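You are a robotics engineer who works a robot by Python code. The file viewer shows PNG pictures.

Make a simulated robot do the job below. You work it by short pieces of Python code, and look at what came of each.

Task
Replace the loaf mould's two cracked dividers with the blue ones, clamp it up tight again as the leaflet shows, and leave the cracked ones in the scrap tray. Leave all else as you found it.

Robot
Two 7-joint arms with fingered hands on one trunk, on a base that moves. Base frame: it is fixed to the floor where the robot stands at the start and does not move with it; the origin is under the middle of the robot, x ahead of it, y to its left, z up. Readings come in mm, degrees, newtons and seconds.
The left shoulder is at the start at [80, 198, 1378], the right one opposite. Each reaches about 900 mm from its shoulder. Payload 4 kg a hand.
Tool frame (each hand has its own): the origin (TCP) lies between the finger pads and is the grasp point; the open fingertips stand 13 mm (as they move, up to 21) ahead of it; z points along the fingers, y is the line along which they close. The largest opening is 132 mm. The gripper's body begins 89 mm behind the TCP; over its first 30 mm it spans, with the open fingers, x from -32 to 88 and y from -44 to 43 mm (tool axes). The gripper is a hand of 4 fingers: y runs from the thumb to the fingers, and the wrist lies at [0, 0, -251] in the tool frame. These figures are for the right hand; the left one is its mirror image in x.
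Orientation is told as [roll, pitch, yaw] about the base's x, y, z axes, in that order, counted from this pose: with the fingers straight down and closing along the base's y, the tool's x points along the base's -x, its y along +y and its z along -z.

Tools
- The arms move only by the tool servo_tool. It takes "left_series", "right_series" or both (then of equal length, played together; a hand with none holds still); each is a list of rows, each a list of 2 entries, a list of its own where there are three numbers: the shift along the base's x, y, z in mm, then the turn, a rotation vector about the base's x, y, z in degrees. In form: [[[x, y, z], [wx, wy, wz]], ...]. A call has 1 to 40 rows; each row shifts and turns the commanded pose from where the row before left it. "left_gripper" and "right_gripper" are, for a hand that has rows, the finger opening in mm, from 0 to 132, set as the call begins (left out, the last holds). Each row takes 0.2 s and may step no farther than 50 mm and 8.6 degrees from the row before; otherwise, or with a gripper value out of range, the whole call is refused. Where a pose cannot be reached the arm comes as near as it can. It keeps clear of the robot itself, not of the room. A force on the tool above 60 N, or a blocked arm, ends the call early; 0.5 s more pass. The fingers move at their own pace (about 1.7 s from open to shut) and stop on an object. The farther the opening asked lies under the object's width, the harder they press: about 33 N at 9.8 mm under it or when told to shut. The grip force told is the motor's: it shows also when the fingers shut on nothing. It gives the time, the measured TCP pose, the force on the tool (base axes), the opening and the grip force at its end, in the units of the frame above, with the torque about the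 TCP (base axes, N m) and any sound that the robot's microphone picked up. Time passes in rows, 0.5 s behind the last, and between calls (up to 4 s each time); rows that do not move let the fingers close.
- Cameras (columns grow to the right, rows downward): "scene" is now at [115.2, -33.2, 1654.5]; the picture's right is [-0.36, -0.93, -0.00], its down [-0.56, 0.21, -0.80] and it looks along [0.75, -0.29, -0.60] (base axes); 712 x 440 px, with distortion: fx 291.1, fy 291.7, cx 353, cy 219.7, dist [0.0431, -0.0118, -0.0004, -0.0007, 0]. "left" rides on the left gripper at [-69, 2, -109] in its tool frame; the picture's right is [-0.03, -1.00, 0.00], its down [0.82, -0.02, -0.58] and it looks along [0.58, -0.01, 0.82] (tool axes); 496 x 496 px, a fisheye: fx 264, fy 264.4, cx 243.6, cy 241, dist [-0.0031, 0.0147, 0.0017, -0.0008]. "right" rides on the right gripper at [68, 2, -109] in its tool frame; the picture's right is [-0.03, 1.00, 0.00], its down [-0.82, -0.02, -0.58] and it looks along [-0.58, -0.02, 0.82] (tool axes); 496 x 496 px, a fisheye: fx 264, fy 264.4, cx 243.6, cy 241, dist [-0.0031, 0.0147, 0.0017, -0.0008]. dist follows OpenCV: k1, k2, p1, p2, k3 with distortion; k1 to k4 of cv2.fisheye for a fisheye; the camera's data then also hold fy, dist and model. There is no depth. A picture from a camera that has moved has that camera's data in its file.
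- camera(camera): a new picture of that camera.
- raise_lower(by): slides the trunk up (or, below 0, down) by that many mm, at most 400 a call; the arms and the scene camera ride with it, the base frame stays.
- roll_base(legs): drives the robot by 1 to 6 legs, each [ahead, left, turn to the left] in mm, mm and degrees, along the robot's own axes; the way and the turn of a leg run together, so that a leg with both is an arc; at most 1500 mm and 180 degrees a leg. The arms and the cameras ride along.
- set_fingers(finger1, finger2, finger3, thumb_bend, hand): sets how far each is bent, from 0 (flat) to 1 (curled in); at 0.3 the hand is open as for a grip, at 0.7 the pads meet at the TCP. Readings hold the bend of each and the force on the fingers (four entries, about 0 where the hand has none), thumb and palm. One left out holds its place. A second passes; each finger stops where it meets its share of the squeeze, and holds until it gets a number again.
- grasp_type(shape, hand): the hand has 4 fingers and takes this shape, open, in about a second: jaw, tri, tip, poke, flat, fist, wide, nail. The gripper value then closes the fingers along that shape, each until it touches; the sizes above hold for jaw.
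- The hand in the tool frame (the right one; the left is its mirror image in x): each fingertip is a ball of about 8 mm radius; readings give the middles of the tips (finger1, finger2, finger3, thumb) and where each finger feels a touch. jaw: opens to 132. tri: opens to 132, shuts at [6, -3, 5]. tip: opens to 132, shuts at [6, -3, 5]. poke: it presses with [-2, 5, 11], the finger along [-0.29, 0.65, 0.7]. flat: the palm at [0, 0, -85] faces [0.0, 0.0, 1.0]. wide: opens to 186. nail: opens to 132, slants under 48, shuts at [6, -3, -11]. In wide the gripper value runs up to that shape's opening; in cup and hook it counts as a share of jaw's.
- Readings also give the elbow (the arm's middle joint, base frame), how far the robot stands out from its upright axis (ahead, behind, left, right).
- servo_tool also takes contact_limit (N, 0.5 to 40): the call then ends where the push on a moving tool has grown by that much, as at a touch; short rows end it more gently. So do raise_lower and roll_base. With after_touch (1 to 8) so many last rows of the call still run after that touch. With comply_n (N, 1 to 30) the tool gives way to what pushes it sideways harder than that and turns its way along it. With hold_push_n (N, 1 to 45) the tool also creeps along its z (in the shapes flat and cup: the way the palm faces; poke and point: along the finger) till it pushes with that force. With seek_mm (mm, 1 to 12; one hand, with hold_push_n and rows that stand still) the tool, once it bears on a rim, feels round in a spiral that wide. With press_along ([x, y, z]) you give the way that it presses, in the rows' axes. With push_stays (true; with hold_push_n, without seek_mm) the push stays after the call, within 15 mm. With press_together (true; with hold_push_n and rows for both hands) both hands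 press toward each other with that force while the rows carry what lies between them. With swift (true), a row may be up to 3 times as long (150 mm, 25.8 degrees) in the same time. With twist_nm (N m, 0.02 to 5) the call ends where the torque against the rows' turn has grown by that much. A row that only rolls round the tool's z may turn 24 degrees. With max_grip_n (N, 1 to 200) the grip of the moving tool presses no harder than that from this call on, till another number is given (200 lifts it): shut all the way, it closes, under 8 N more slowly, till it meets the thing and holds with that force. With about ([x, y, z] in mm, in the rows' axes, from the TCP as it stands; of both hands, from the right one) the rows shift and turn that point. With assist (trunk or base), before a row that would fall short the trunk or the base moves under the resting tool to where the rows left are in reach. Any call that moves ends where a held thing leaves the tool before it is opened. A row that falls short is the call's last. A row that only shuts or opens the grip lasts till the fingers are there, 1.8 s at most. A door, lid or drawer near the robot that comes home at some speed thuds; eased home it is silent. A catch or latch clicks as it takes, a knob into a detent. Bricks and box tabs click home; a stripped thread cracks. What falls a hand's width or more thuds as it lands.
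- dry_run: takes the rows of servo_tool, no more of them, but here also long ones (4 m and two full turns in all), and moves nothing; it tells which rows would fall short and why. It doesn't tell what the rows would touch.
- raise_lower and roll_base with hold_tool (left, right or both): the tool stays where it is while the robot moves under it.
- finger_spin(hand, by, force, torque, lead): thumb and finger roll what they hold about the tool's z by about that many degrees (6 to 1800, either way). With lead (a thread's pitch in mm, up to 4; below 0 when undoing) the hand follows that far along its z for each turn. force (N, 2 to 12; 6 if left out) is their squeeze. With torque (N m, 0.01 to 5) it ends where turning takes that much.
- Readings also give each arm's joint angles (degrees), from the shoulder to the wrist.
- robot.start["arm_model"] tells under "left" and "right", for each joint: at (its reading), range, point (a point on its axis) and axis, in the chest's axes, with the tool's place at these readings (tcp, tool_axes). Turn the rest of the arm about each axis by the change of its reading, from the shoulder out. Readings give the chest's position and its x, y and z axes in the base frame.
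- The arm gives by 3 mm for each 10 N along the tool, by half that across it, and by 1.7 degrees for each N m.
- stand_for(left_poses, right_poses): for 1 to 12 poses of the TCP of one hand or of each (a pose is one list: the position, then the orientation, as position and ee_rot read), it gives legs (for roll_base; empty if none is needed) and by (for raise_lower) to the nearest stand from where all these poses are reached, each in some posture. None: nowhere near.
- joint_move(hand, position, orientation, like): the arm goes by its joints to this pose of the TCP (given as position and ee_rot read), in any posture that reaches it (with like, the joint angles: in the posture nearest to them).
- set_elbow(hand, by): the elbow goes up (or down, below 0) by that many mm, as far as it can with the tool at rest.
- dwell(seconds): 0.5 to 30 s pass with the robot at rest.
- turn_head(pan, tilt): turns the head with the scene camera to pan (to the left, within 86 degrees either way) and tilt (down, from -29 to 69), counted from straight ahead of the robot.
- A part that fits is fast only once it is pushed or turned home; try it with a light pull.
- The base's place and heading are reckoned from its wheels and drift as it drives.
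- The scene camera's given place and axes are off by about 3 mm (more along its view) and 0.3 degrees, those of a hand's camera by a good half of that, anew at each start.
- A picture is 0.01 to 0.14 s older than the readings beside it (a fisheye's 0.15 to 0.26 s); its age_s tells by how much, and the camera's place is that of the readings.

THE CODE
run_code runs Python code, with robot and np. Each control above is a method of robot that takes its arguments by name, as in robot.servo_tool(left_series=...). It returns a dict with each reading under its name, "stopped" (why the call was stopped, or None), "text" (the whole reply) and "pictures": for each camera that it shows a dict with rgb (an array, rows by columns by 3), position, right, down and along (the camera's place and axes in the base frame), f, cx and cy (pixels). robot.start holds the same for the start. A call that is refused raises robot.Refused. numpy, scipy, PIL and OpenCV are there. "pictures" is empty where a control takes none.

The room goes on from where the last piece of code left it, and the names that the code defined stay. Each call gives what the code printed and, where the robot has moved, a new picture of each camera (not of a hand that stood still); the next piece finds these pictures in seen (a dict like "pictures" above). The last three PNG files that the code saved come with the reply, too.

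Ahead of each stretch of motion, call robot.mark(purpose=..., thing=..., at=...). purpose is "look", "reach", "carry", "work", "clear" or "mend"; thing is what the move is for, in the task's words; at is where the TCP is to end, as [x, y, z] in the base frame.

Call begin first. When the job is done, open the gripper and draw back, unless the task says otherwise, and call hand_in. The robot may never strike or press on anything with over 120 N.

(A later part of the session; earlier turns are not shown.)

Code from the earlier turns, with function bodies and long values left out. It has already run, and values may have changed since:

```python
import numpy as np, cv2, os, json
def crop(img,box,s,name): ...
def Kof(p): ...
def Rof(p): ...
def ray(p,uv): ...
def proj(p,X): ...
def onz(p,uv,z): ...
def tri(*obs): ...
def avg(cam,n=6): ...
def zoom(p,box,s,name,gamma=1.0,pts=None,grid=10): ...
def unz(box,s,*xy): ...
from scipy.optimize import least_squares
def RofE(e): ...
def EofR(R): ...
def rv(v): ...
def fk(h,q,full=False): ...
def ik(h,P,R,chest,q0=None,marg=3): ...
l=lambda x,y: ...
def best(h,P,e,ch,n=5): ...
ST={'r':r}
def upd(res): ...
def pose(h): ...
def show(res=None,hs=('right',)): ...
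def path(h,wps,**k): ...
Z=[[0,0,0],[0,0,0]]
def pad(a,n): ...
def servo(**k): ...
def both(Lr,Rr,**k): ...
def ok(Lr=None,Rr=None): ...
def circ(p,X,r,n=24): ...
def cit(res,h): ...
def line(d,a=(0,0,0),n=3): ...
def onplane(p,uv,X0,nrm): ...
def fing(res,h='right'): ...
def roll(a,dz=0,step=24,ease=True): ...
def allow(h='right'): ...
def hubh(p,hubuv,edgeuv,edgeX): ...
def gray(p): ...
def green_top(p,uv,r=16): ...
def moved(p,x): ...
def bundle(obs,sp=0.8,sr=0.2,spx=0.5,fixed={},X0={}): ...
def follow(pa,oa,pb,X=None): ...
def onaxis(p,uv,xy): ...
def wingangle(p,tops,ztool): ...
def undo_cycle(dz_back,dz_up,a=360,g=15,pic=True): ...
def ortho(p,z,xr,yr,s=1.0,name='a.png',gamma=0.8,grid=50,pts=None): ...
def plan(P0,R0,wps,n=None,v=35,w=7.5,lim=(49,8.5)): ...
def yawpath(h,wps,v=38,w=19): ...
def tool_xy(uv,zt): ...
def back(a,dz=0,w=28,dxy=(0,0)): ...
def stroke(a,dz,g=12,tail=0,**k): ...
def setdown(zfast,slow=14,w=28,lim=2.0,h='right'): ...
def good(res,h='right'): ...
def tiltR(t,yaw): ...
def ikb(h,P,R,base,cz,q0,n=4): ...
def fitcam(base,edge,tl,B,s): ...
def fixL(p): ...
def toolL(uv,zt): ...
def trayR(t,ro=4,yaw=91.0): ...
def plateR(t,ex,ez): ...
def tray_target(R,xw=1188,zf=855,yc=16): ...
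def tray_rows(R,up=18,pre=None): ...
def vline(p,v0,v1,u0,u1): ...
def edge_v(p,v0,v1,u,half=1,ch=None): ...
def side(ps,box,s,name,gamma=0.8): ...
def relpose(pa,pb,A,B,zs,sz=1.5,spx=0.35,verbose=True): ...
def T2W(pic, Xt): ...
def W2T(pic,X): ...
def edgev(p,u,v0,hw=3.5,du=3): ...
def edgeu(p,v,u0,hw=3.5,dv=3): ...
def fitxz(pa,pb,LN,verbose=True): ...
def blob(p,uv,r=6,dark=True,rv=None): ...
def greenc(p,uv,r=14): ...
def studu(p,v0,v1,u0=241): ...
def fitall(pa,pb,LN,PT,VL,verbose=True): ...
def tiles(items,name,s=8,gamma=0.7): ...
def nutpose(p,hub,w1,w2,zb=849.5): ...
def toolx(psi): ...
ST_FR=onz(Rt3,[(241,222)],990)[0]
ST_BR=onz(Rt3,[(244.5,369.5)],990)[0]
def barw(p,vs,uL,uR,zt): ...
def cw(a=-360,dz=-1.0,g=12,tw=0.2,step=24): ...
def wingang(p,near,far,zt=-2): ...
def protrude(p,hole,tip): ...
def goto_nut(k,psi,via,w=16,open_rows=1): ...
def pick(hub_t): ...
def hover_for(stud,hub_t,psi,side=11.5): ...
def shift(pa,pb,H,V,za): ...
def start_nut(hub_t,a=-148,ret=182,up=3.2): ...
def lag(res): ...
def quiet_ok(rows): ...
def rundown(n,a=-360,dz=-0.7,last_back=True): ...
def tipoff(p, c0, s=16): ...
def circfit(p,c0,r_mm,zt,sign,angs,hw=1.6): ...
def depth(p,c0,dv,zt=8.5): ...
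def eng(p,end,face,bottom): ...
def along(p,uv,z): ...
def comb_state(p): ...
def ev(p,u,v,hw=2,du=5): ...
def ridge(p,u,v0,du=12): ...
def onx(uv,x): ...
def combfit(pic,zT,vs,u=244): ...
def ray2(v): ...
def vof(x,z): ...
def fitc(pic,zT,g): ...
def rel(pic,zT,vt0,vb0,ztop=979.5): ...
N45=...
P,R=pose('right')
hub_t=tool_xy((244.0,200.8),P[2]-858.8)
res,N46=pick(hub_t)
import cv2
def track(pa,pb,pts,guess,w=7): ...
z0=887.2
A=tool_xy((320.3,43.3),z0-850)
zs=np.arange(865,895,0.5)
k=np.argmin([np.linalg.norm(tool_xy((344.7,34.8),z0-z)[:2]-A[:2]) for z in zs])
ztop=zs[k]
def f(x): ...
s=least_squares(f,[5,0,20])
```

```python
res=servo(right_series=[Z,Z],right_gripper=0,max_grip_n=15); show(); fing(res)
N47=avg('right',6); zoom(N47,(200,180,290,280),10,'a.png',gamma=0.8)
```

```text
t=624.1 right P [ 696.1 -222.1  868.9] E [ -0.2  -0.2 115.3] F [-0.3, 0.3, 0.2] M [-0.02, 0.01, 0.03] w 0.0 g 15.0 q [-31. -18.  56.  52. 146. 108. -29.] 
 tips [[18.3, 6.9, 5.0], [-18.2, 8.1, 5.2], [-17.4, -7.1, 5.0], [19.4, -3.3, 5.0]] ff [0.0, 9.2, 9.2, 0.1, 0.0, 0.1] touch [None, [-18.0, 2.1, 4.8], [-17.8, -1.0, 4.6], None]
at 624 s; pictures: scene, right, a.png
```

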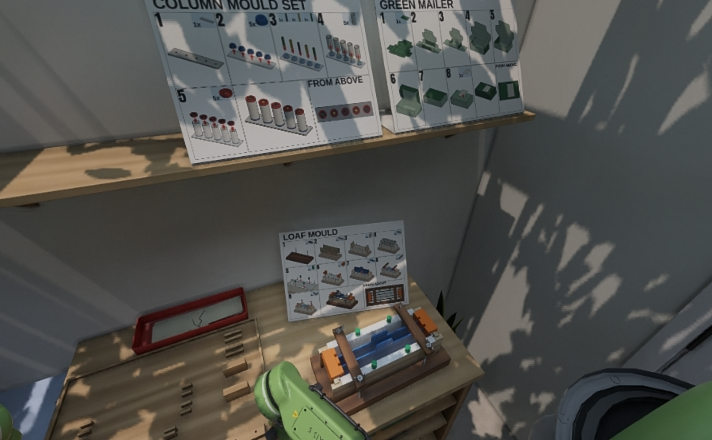

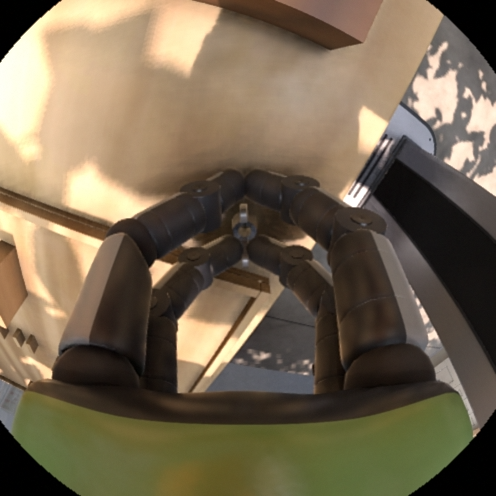

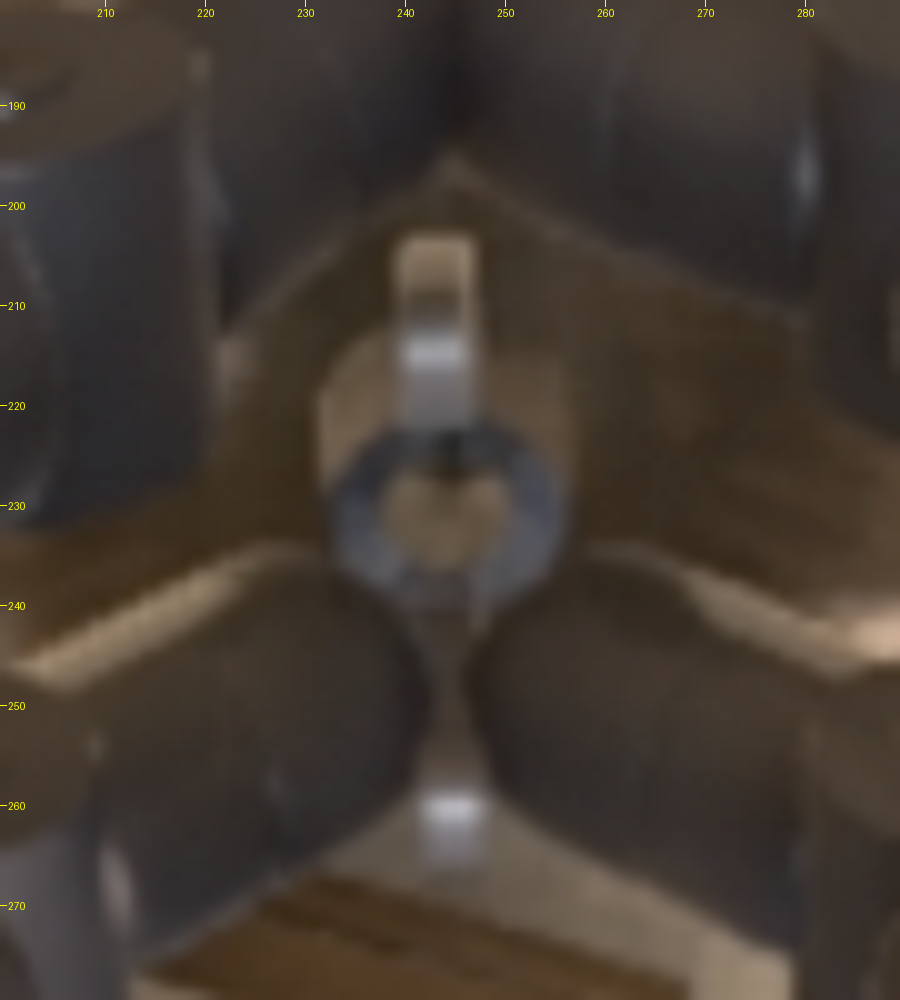

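```python
hub_t=tool_xy((244.3,230.7),7.2); print(hub_t, ST_BR)
tg=hover_for(ST_BR,hub_t,183.5); print(tg)
P,R=pose('right'); dy=183.5-ST['r']['right_ee_rot'][2]
rows=yawpath('right',[(P+[0,0,65],0),(np.array([715,-255,1025]),dy*0.2),(np.array([770,-380,1048]),dy*0.55),(np.array([tg[0]-8,tg[1]+25,1040]),dy),(tg,dy)],v=40,w=19)
print(np.round([r[0]+r[1] for r in rows],1))
if ok(Rr=rows):
    robot.mark(purpose='carry',thing='last wing nut to the far right stud',at=[float(ST_BR[0]-6.6),float(ST_BR[1]),1000.5])
    res=servo(right_series=rows+[Z],swift=True); show(); fing(res); print(allow())
    N48=avg('right',8); zoom(N48,(200,180,290,280),10,'a.png',gamma=0.8)
```

```text
[-6.94  0.69  7.2 ] [ 865.23 -586.69  990.  ]
[ 871.41 -574.1  1012.  ]
[[  0.    0.   15.2   0.    0.    0. ]
 [  0.    0.   29.8   0.    0.    0. ]
 [  0.8  -1.4  37.2   0.    0.    0.7]
 [  6.5 -10.9  41.1   0.    0.    5. ]
 [  9.5 -16.8  29.7   0.    0.    6.7]
 [ 10.8 -22.4  11.    0.    0.    6. ]
 [ 14.3 -33.7   8.1   0.    0.    6.5]
 [ 16.2 -38.4   5.2   0.    0.    6.6]
 [ 16.5 -36.    1.8   0.    0.    6.4]
 [ 18.1 -33.7  -0.2   0.    0.    7. ]
 [ 20.3 -34.3  -0.7   0.    0.    7.8]
 [ 20.3 -33.7  -1.4   0.    0.    7.3]
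 [ 18.2 -32.   -2.1   0.    0.    5.6]
 [ 13.9 -29.2  -3.    0.    0.    2.6]
 [  7.1 -20.3 -14.9   0.    0.    0.1]
 [  2.6  -9.2 -13.7   0.    0.    0. ]]
t=628.8 right P [ 871.  -573.6 1009.9] E [  -0.3   -0.2 -176.3] F [-0.3, -0.2, 0.3] M [-0.02, 0.01, 0.02] w 0.0 g 15.1 q [  17.   16.   61.   21.  138.  122. -153.] 
 tips [[18.3, 6.9, 5.0], [-18.1, 7.1, 4.4], [-17.4, -5.6, 5.1], [18.4, -3.5, 5.2]] ff [0.0, 13.7, 13.6, 0.0, 0.0, 0.0] touch [None, [-18.4, 1.7, 4.4], [-17.8, -0.3, 5.7], None]
[340.0, -20.0]
at 629 s; pictures: scene, right, a.png
```

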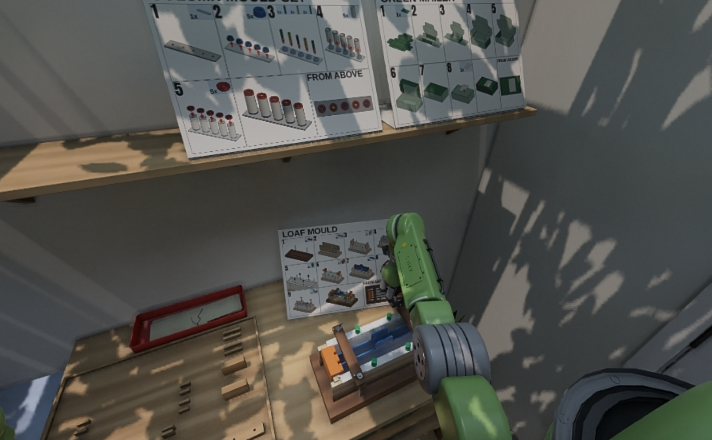

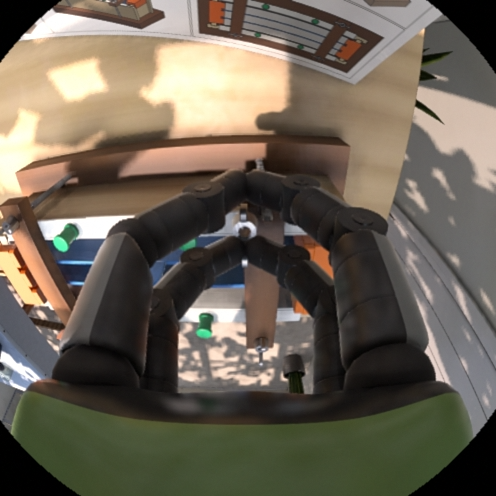

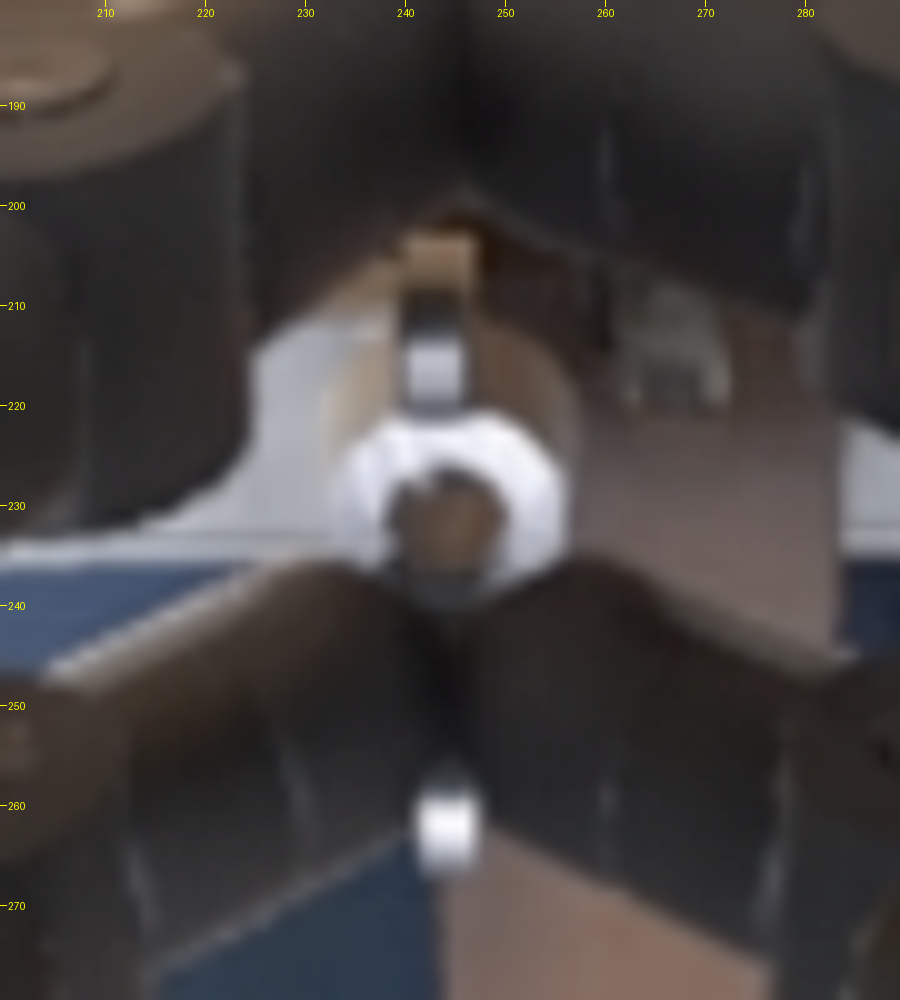

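```python
N48=avg('right',20)
def enh(p,box,s,name,pts=None):
    g=p['rgb'].astype(float); c=g[box[1]:box[3],box[0]:box[2]]; lo=np.percentile(c,1,axis=(0,1)); hi=np.percentile(c,97,axis=(0,1))
    zoom(np.clip((g-lo)/(hi-lo)*255,0,255).astype(np.uint8),box,s,name,pts=pts,grid=5)
enh(N48,(257,200,282,232),28,'a.png')
g=N48['rgb'].astype(float)
rg=(g[...,0]-g[...,1])
print(np.round(rg[208:229,258:277]).astype(int))
print(np.round(g[208:229,258:277,1]).astype(int))
```

```text
[[ 4  3  3  4  3  3  3  3  4  4  4  4  4  3  3  2  2  2  1]
 [ 4  4  3  4  4  3  2  3  3  3  4  4  4  4  3  4  4  2  2]
 [ 4  4  4  5  4  4  3  2  3  3  4  3  4  5  5  5  5  4  3]
 [ 5  4  5  5  5  5  3  2  2  3  2  2  3  4  6  7  7  7  5]
 [ 5  4  4  5  5  5  4  3  2  2  2  2  4  5  7  9  9  9  8]
 [ 5  5  4  4  4  4  4  3  3  3  3  2  3  5  7  9 10 10  9]
 [ 6  5  5  5  4  5  4  3  3  3  3  3  3  4  7  9 11 10 10]
 [ 6  6  6  6  5  4  3  3  3  3  3  3  3  4  6  8 10 10 10]
 [ 6  6  6  5  5  5  3  3  3  3  3  2  3  5  7  8 10 10 10]
 [ 7  6  6  5  5  4  3  2  2  3  2  3  3  5  7  8  9 10 10]
 [ 7  6  6  6  6  5  3  3  2  2  2  2  3  5  6  8  9  9  9]
 [ 8  7  6  7  7  6  5  4  4  3  3  3  4  6  7  8  9 10 10]
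 [ 8  7  7  8  9  8  9  7  6  5  4  5  5  7  8  9 10 10 10]
 [ 8  7  7  8  9 10 10  9  8  7  7  6  7  9 10 11 11 11  9]
 [ 8  7  7  8  8 10 10 10  9 10  9  9  9 10 10 11 11  9 10]
 [ 7  8  8  8  9 10 10 10 10 10 10 10 10 10 11 11 11 10  9]
 [ 8  7  8  8  8  9  9  9  9 10 10  9  9 10 10 10 10  9  9]
 [ 8  8  9  8  9  9  9  9  9  9  9 10 10  9 11 10 10  9  9]
 [ 8  9  8  9  9  9  9  9 10 10 10 10  9 10 10 10 11 10  9]
 [ 8  9  9 10  9  9  9 10 10 10 10 11 11 10 10 10 10 10 10]
 [ 9  9  9  9 10 10 10 10 10 10 10 11 11 10 10 11 11 10 11]]
[[26 20 19 25 29 28 28 35 39 37 33 28 24 22 20 20 20 20 20]
 [27 20 18 25 30 30 32 43 49 50 46 40 34 29 26 24 23 22 20]
 [25 19 17 26 32 32 37 45 48 49 49 47 43 36 31 31 30 27 25]
 [21 17 16 28 35 34 39 46 48 48 51 52 49 41 33 32 32 31 31]
 [19 17 17 29 39 40 43 49 51 52 55 57 53 45 35 31 33 34 35]
 [19 17 16 29 42 48 51 54 56 58 61 62 59 50 39 33 34 36 35]
 [20 18 14 26 40 47 53 59 60 61 64 64 64 59 46 33 32 35 34]
 [24 24 23 31 41 47 48 53 55 57 62 64 67 67 56 35 33 36 36]
 [25 27 30 36 43 47 44 45 46 48 52 56 66 73 65 38 34 36 36]
 [26 29 33 39 45 49 43 40 40 41 43 45 62 77 72 42 34 36 36]
 [32 33 35 40 48 54 43 38 40 42 41 43 61 78 76 44 36 38 38]
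 [35 32 34 38 51 62 45 39 41 44 44 42 57 70 66 42 37 38 38]
 [41 35 35 37 45 53 43 39 40 43 44 39 44 52 52 40 38 39 40]
 [47 40 39 38 40 44 44 43 44 46 46 42 41 43 45 41 42 42 43]
 [52 45 43 42 43 45 49 50 51 51 51 50 50 50 48 45 46 47 46]
 [56 48 48 47 47 49 52 52 52 52 52 53 54 54 51 48 49 50 50]
 [57 51 50 50 49 50 53 53 53 53 54 55 55 54 53 51 52 53 53]
 [58 54 53 53 52 52 55 56 56 57 57 57 57 57 55 55 56 57 56]
 [59 57 57 56 56 56 57 58 58 58 59 59 59 59 58 58 59 60 60]
 [61 60 61 60 60 59 58 58 58 58 59 59 59 60 60 61 63 63 63]
 [63 63 64 64 63 62 62 61 61 62 62 62 63 63 63 64 65 67 67]]
at 629 s; pictures: a.png
```

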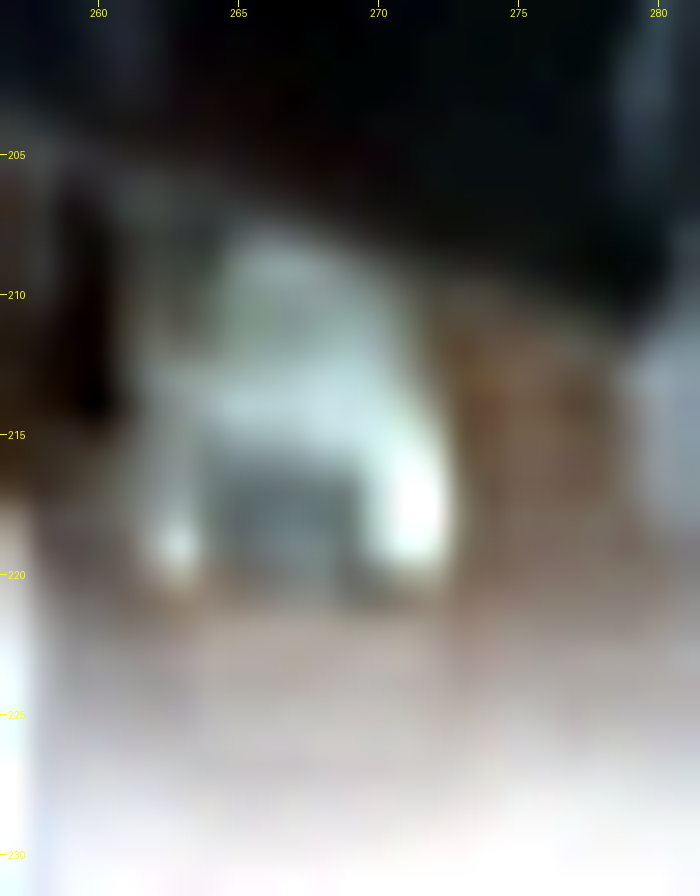

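```python
for zt in (19,20,21,22,23): print(zt,tool_xy((266.9,218.6),zt))
zoom(N48,(200,130,360,380),4.5,'a.png',gamma=0.8)
```

```text
19 [-6.81 13.45 19.  ]
20 [-7.4  13.54 20.  ]
21 [-7.99 13.62 21.  ]
22 [-8.58 13.71 22.  ]
23 [-9.17 13.8  23.  ]
at 629 s; pictures: a.png
```

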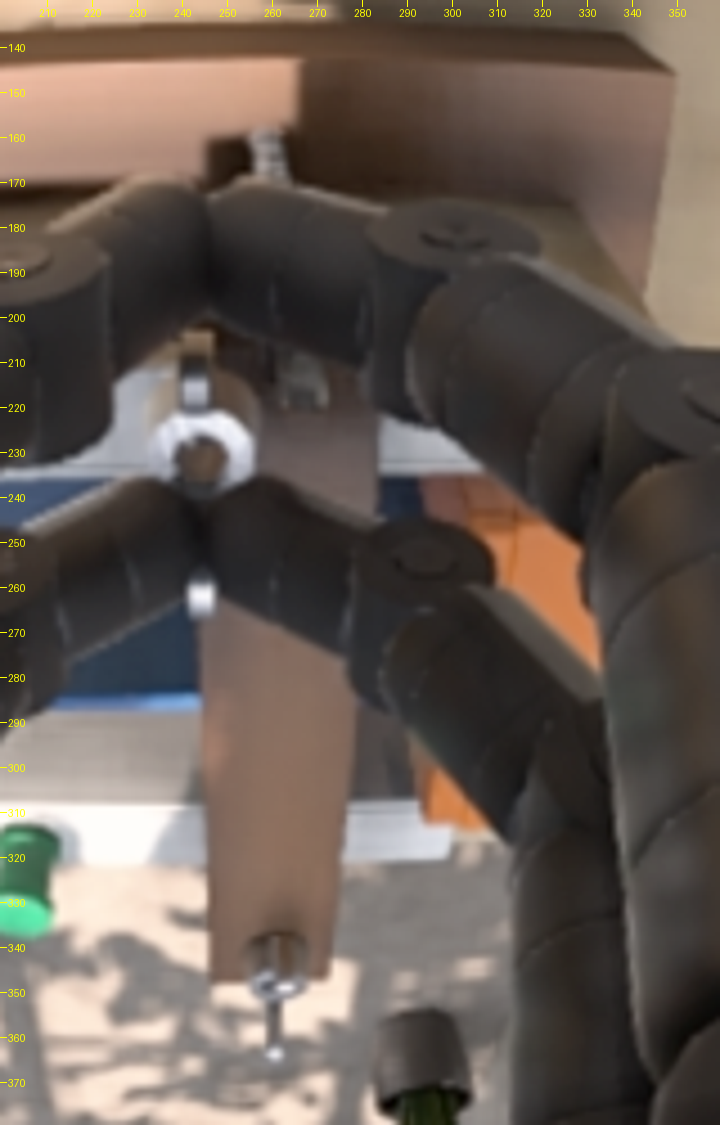

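```python
print(np.linalg.norm(ST_BR[:2]-ST_FR[:2]) if 'ST_FR' in globals() else None)
for zt in (19,20,21,22,23):
    a=tool_xy((266.9,218.6),zt); b=tool_xy((260.4,349),zt); print(zt,np.linalg.norm(a-b).round(1), barw(N48,(285,300,335),(244,244.7,246),(279,277.7,274.3),zt+9.6))
hub_t=tool_xy((244.4,230.9),7.2); bore=hub_t[:2]+[-0.3,0]
st=tool_xy((266.9,218.6),20.8)
P,R=pose('right'); d=R@np.array([st[0]-bore[0],st[1]-bore[1],1.5]); print(d)
res=servo(right_series=line(d,(0,0,0),3)+[Z]); show()
N49=avg('right',12); zoom(N49,(180,130,340,380),4.5,'a.png',gamma=0.8)
```

```text
138.07669830220496
19 135.6 [(np.float64(244.0), np.float64(278.8), array([-68.1,  -1. ]), array([-69. ,  24.6]), np.float64(25.61)), (np.float64(241.8), np.float64(277.8), array([-84.5,  -3.1]), array([-85.6,  24.9]), np.float64(28.01)), (np.float64(245.5), np.float64(274.1), array([-132.8,   -1.3]), array([-134.1,   24.8]), np.float64(26.05))]
20 136.7 [(np.float64(244.0), np.float64(278.8), array([-69.1,  -1. ]), array([-70. ,  24.8]), np.float64(25.79)), (np.float64(241.8), np.float64(277.8), array([-85.6,  -3.2]), array([-86.7,  25. ]), np.float64(28.22)), (np.float64(245.5), np.float64(274.1), array([-134.3,   -1.3]), array([-135.6,   24.9]), np.float64(26.24))]
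21 137.8 [(np.float64(244.0), np.float64(278.8), array([-70.1,  -1. ]), array([-71.,  25.]), np.float64(25.98)), (np.float64(241.8), np.float64(277.8), array([-86.7,  -3.2]), array([-87.9,  25.2]), np.float64(28.42)), (np.float64(245.5), np.float64(274.1), array([-135.7,   -1.3]), array([-137.1,   25.1]), np.float64(26.43))]
22 138.8 [(np.float64(244.0), np.float64(278.8), array([-71.1,  -1. ]), array([-72. ,  25.1]), np.float64(26.16)), (np.float64(241.8), np.float64(277.8), array([-87.8,  -3.2]), array([-89. ,  25.4]), np.float64(28.62)), (np.float64(245.5), np.float64(274.1), array([-137.2,   -1.4]), array([-138.6,   25.3]), np.float64(26.62))]
23 139.9 [(np.float64(244.0), np.float64(278.8), array([-72. ,  -1.1]), array([-73. ,  25.3]), np.float64(26.35)), (np.float64(241.8), np.float64(277.8), array([-89. ,  -3.3]), array([-90.1,  25.5]), np.float64(28.83)), (np.float64(245.5), np.float64(274.1), array([-138.6,   -1.4]), array([-140. ,   25.4]), np.float64(26.81))]
[  0.32 -12.87  -1.57]
t=629.7 right P [ 869.8 -586.9 1008.6] E [  -0.3   -0.2 -176.3] F [0.5, -1.1, 0.6] M [-0.01, -0.01, -0.02] w 0.0 g 14.9 q [  18.   17.   60.   22.  138.  122. -154.]
at 630 s; pictures: scene, right, a.png
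```

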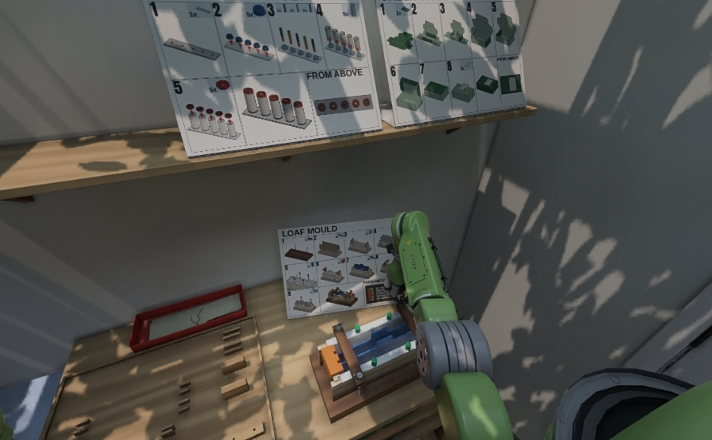

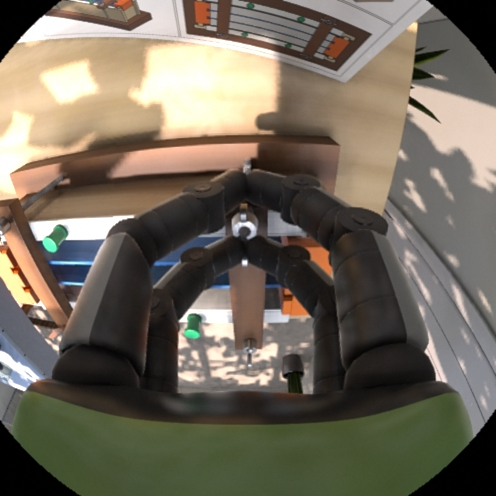

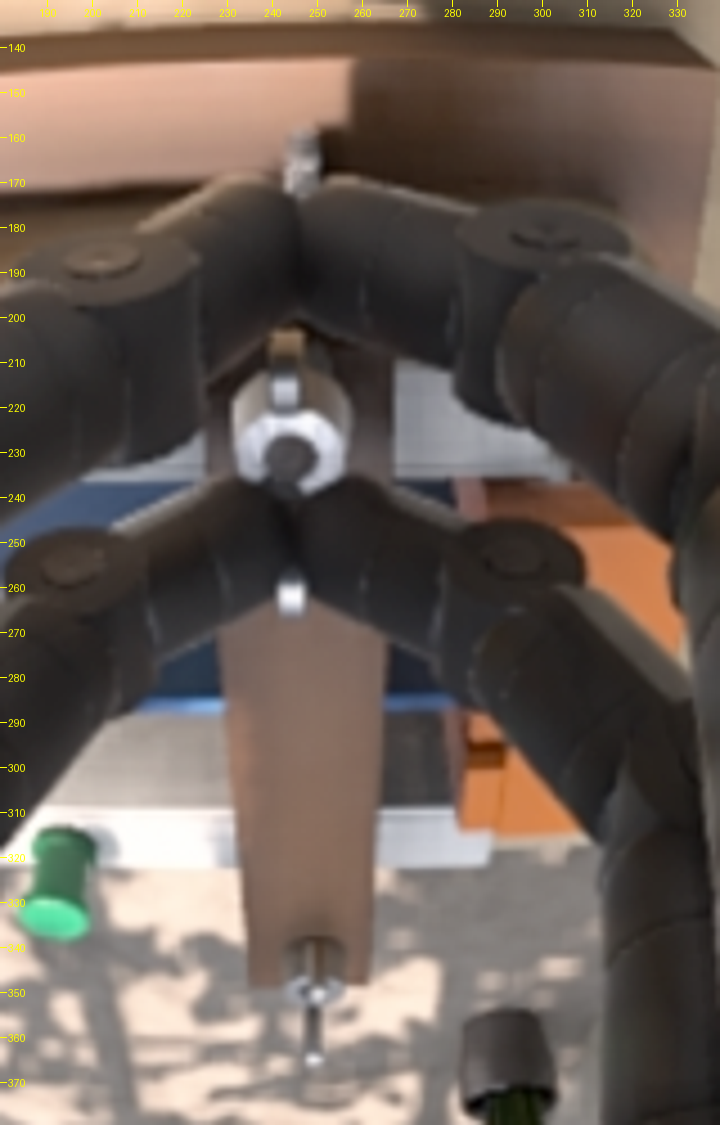

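```python
za=990+21.1
H=[(966,(230,308.3),(217,309.2)),(966,(230,320.7),(217,321.7)),(966,(288,235.6),(272,236.3)),(886,(230,143.2),(221,143.5)),(980.4,(250,347.5),(238,348.5))]
V=[(980.4,(244,285),(229.7,285)),(980.4,(278.8,285),(265,285)),(980.4,(283.7,230),(267,230)),(980.4,(245.5,330),(233.7,331)),(980.4,(274.5,330),(262.5,331))]
sh=shift(N48,N49,H,V,za)
st=tool_xy((266.9,218.6),21.1)-sh; print('stud in tool',st,'bore',bore)
enh(N49,(228,200,262,242),22,'a.png')
```

```text
shift [-0.48 10.87  1.38] res [-0.  -0.  -0.   0.   0.1  0.1  0.3 -0.1 -0.1 -0.2]
stud in tool [-7.57  2.76 19.72] bore [-7.37  0.74]
at 630 s; pictures: a.png
```

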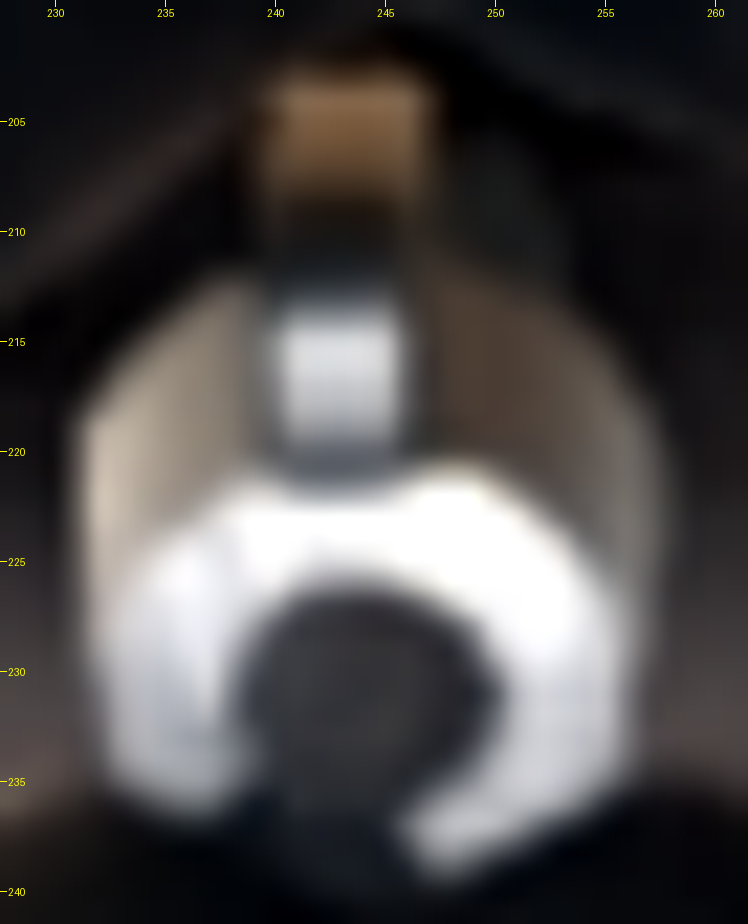

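```python
P,R=pose('right'); d=R@np.array([st[0]-bore[0],st[1]-bore[1],1.5]); print(d)
res=servo(right_series=line(d,(0,0,0),2)+[Z]); show()
N50=avg('right',12)
H2=[(966,(230,308.3),(215,310)),(966,(230,320.7),(215,322.5)),(966,(288,235.6),(270,237)),(886,(230,143.2),(220,143.7)),(980.4,(250,347.5),(237,349.3))]
V2=[(980.4,(244,285),(227,285)),(980.4,(278.8,285),(262.5,285)),(980.4,(283.7,230),(264,230)),(980.4,(245.5,330),(231.5,332)),(980.4,(274.5,330),(260.5,332))]
sh=shift(N48,N50,H2,V2,za); st=tool_xy((266.9,218.6),21.1)-sh; print('stud in tool',st,'bore',bore)
enh(N50,(218,200,272,242),16,'a.png')
```

```text
[-0.08 -2.02 -1.51]
t=630.4 right P [ 871.5 -587.9 1007.3] E [  -0.3   -0.2 -176.3] F [-1.7, -0.5, -0.5] M [0.0, 0.03, 0.0] w 0.0 g 15.2 q [  18.   18.   59.   22.  138.  122. -154.] 
shift [-0.47 13.53  2.57] res [ 0.  -0.3  0.3 -0.2  0.1 -0.3  0.1 -0.   0.2  0. ]
stud in tool [-7.58  0.1  18.53] bore [-7.37  0.74]
at 631 s; pictures: scene, a.png
```

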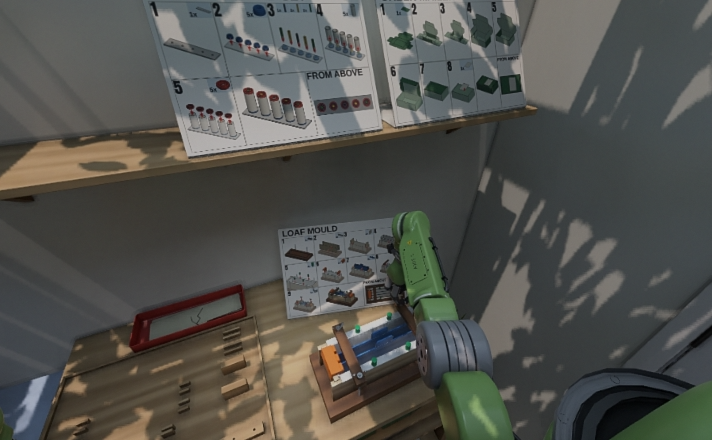

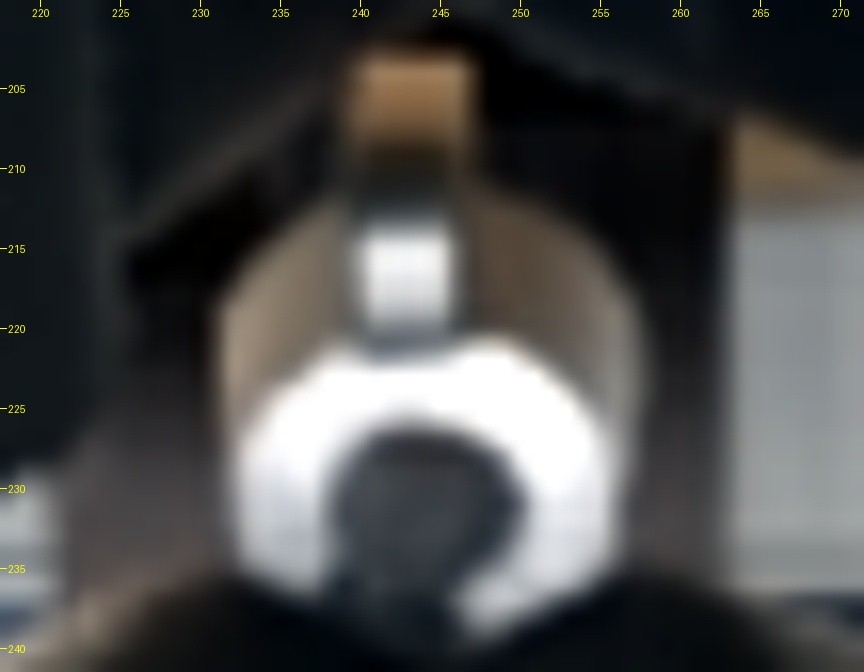

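```python
P,R=pose('right'); c=R@np.array([-0.1,-0.4,0])
rows=[[[float(c[0]),float(c[1]),-1],[0,0,0]]]+[[[0,0,-1],[0,0,0]]]*9
res=servo(right_series=rows,contact_limit=1.5); show(); fing(res)
N51=avg('right',12); enh(N51,(218,200,272,272),12,'a.png')
```

```text
t=637.3 right P [ 871.5 -587.6 1002.2] E [  -0.3   -0.1 -176.3] F [2.6, 1.6, -2.8] M [0.01, -0.05, -0.02] w 0.0 g 15.1 q [  18.   18.   58.   22.  139.  121. -154.] STOP:stopped in row 7 (right hand): the force on the tool changed by as much as was asked; the commanded pose now lies on the row's line, as far along as the tool got
 tips [[18.3, 6.9, 5.0], [-18.1, 7.1, 4.4], [-17.4, -5.6, 5.1], [18.4, -3.5, 5.2]] ff [0.1, 13.2, 14.3, 0.0, 0.0, 0.0] touch [None, [-19.6, 2.4, 5.3], [-17.7, -1.3, 4.8], None]
at 638 s; pictures: scene, right, a.png
```

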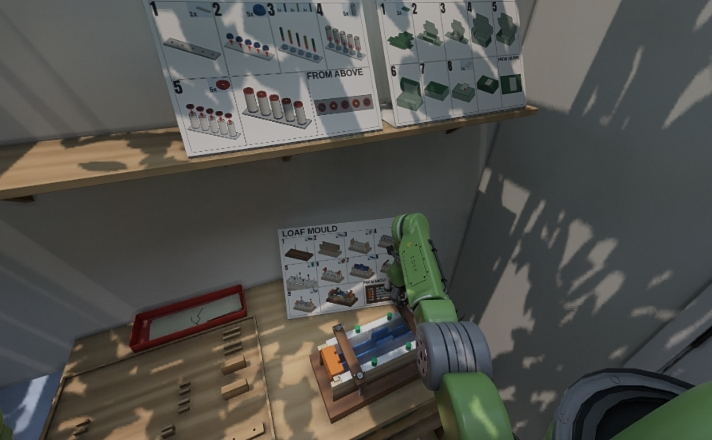

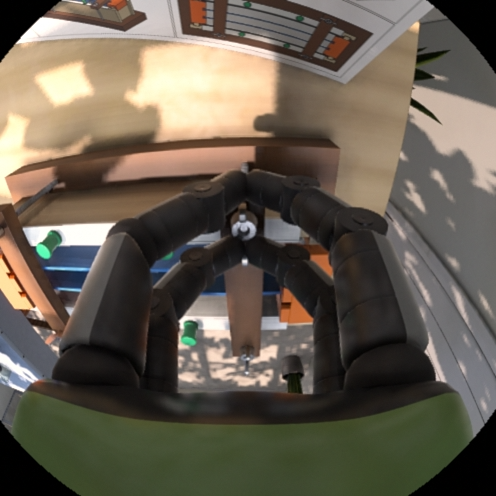

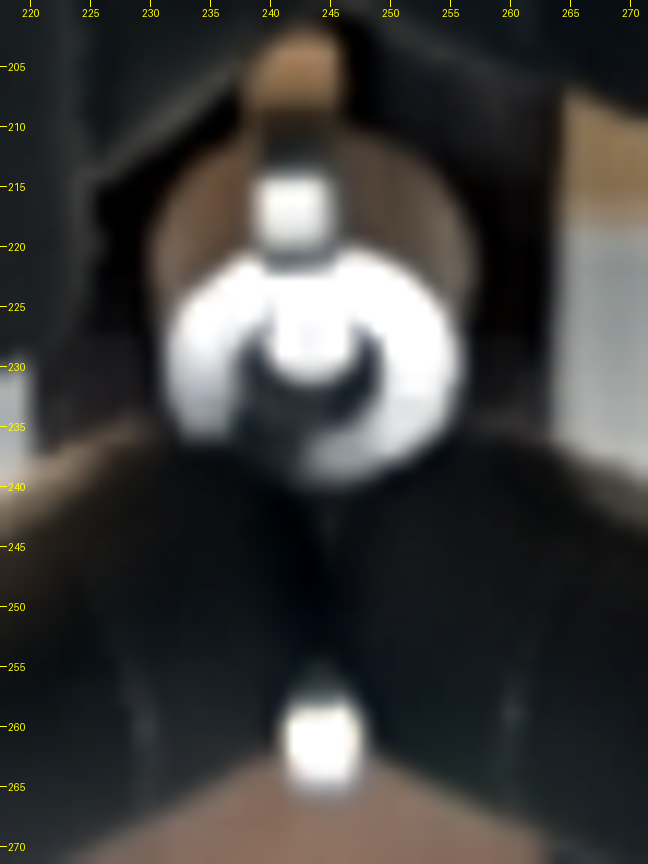

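```python
H3=[(966,(230,308.3),(215,315)),(966,(230,320.7),(215,328)),(886,(230,143.2),(220,146)),(980.4,(250,347.5),(236,355))]
V3=[(980.4,(244,285),(226.5,290)),(980.4,(278.8,285),(262,290)),(980.4,(283.7,230),(264,230)),(980.4,(245.5,330),(231,336)),(980.4,(274.5,330),(260,336))]
sh=shift(N48,N51,H3,V3,za); st=tool_xy((266.9,218.6),21.1)-sh; print('stud in tool',st)
print(tool_xy((243.5,230.2),8.0), tool_xy((243.5,227.9),st[2]))
res=robot.dwell(seconds=0.5) if False else None
print(allow())
zoom(N51,(180,130,340,380),4.5,'a.png',gamma=0.8)
```

```text
shift [ 0.65 13.37  8.62] res [ 0.1 -0.1 -0.  -0.  -0.   0.5 -0.3  0.1 -0.1]
stud in tool [-8.7   0.26 12.48]
[-7.14  0.26  8.  ] [-8.55  0.22 12.48]
[340.0, -20.0]
at 638 s; pictures: a.png
```

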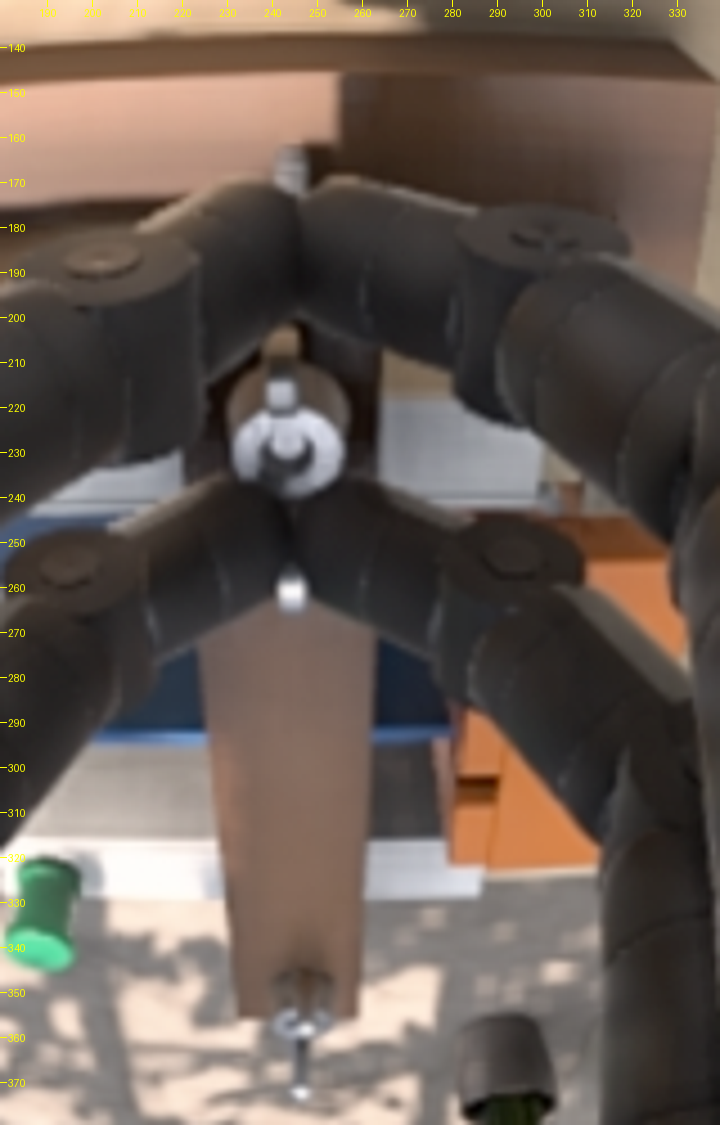

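```python
P,R=pose('right'); d=(R@np.array([-7.9,0.1,-2])).tolist()
for top in (18,20,22,24,26):
    r1=[[d,[0,0,0]]]+roll(top)
    print(183.7+top, quiet_ok(r1), [ (a,quiet_ok(r1+roll(a))) for a in (-355,-360,-364)])
```

```text
201.7 True [(-355, True), (-360, True), (-364, True)]
203.7 True [(-355, True), (-360, True), (-364, True)]
205.7 True [(-355, True), (-360, True), (-364, True)]
207.7 True [(-355, True), (-360, True), (-364, True)]
209.7 True [(-355, True), (-360, True), (-364, True)]
at 643 s; pictures: scene
```

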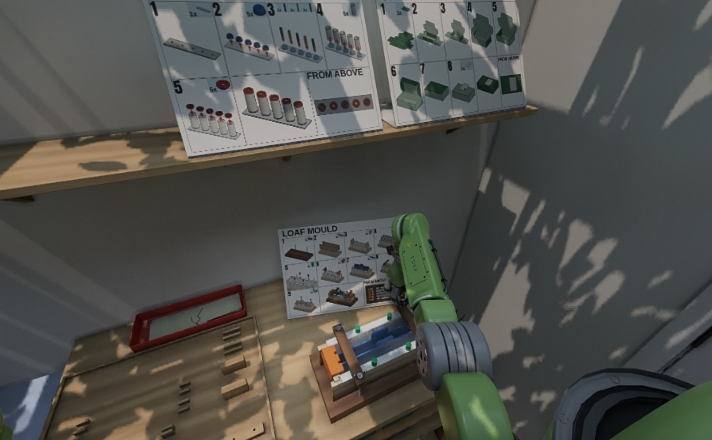

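```python
robot.mark(purpose='work',thing='far right wing nut (screw on)',at=[float(ST_BR[0]),float(ST_BR[1]),1001])
res,N52=start_nut((-7.9,0.1),a=-160,ret=182,up=2.2)
if N52 is not None: zoom(N52,(195,170,295,270),9,'a.png',gamma=0.8)
```

```text
t=647.7 right P [ 855.6 -590.5 1001.5] E [-0.1 -0.3 23.8] F [1.8, 2.2, 1.1] M [0.03, -0.05, 0.03] w 0.0 g 15.3 q [ 19.  18.  40.  50. 129. 136.  -4.] 
 tips [[18.3, 6.9, 5.0], [-18.1, 7.1, 4.4], [-17.4, -5.6, 5.1], [18.4, -3.5, 5.2]] ff [0.0, 15.5, 16.0, 0.0, 0.0, 0.1] touch [None, [-18.7, 1.8, 4.3], [-16.8, -1.3, 6.0], None]
t=651.6 right P [ 862.5 -587.7 1003.5] E [  -0.1   -0.2 -154.1] F [-0.5, -0.1, 0.1] M [0.04, -0.03, 0.03] w 26.7 g 0.0 q [  19.   15.   64.   15.  141.  116. -173.] 
[360.0, 0.0]
at 652 s; pictures: scene, right, a.png
```

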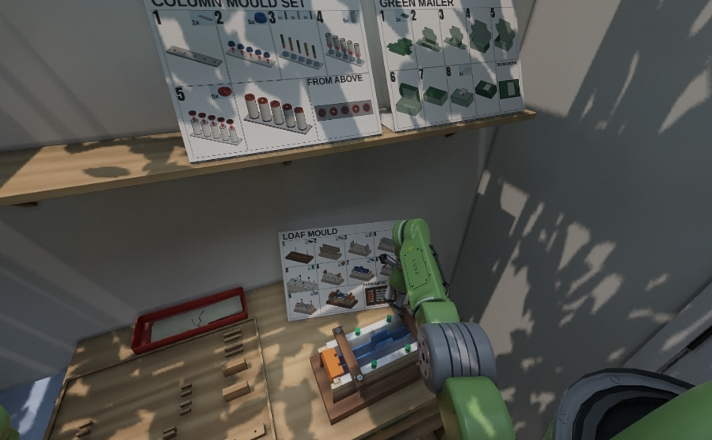

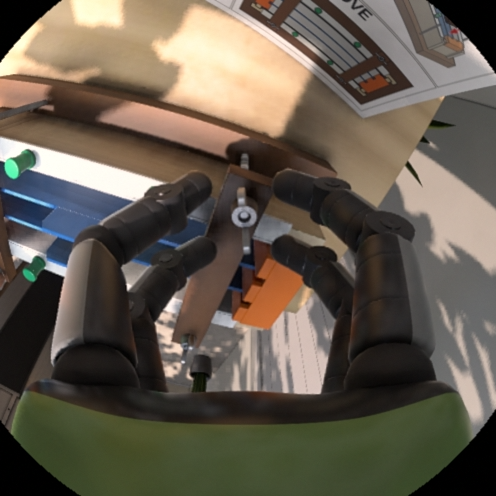

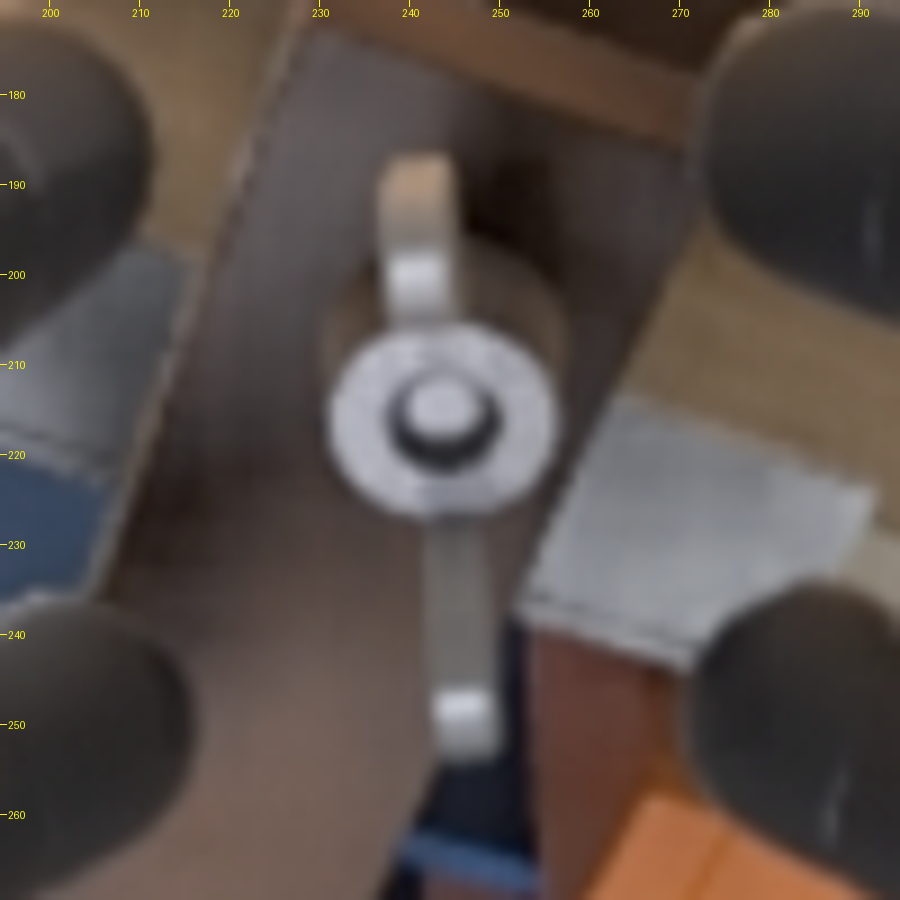

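```python
print(depth(N52,(243.6,216.2),-1.5,zt=10), tool_xy((243.6,216.2),10), tool_xy((240.5,200),0.3), tool_xy((245.7,247.8),0.3))
res=rundown(3,dz=-0.8,last_back=False)
N53=avg('right',6); zoom(N53,(195,170,295,270),9,'a.png',gamma=0.8)
```

```text
hub r 6.50 bore r 3.44 off 0.14 | tip r 1.89  proud by -1.66 mm (dy 0.04) [ 0.22  0.51 10.  ] [14.47 -0.55  0.3 ] [-12.99   1.25   0.3 ]
t=656.8 right P [ 862.  -588.7  999.7] E [  -0.5   -0.2 -154.6] F [-4.6, 0.7, 0.1] M [0.03, 0.01, 0.03] w 0.2 g 11.6 q [ 19.  28.  16.  65. 125. 142. 171.] 
 tips [[18.3, 6.5, 5.3], [-17.7, 6.6, 3.9], [-18.1, -4.8, 4.6], [19.5, -5.7, 6.0]] ff [11.1, 10.0, 9.4, 0.1, 14.2, 0.1] touch [[18.3, 2.0, 5.4], [-15.4, 1.6, 3.1], [-14.9, -0.4, 3.2], [18.2, -2.1, 5.2]]
  stroke -360 lag 0.8
t=662.0 right P [ 862.4 -587.8 1000.8] E [  -0.3   -0.3 -153.5] F [-1.0, -0.2, -0.1] M [-0.02, 0.01, -0.03] w 28.5 g 0.2 q [  19.   16.   64.   14.  142.  114. -173.] 
  back 360.7957235527393
t=667.8 right P [ 862.1 -588.3 1000.8] E [  -0.1   -0.1 -153.5] F [-3.6, 1.6, 3.9] M [0.02, -0.03, 0.04] w 0.0 g 12.1 q [ 19.  29.  16.  64. 126. 140. 171.] 
 tips [[18.3, 8.4, 5.6], [-17.7, 5.5, 4.9], [-18.1, -6.6, 4.9], [18.6, -5.1, 5.4]] ff [8.5, 10.6, 10.4, 0.0, 10.6, 0.0] touch [[18.1, 2.6, 3.9], [-15.6, -0.2, 4.5], [-15.8, -2.1, 3.9], [18.3, -1.1, 5.4]]
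  stroke -360 lag -3.5
t=673.3 right P [ 862.8 -587.6 1000.3] E [  -0.1   -0.1 -153.5] F [-0.3, 0.7, 0.3] M [0.01, 0.03, 0.01] w 28.3 g 0.1 q [  19.   15.   63.   14.  143.  114. -173.] 
  back 360.0
t=678.5 right P [ 864.  -588.   996.8] E [  -0.1   -0.5 -153.6] F [0.0, 1.9, -0.2] M [0.01, 0.02, 0.01] w 0.0 g 11.8 q [ 18.  28.  18.  63. 127. 138. 172.] 
 tips [[17.7, 8.4, 4.4], [-18.9, 6.2, 5.1], [-17.9, -6.2, 5.2], [19.1, -5.1, 5.5]] ff [10.3, 11.8, 12.6, 0.0, 12.3, 0.0] touch [[16.7, 2.6, 4.0], [-16.6, 0.7, 5.4], [-17.3, -2.2, 3.6], [15.7, -0.1, 4.0]]
  stroke -360 lag -2.6
at 679 s; pictures: scene, right, a.png
```

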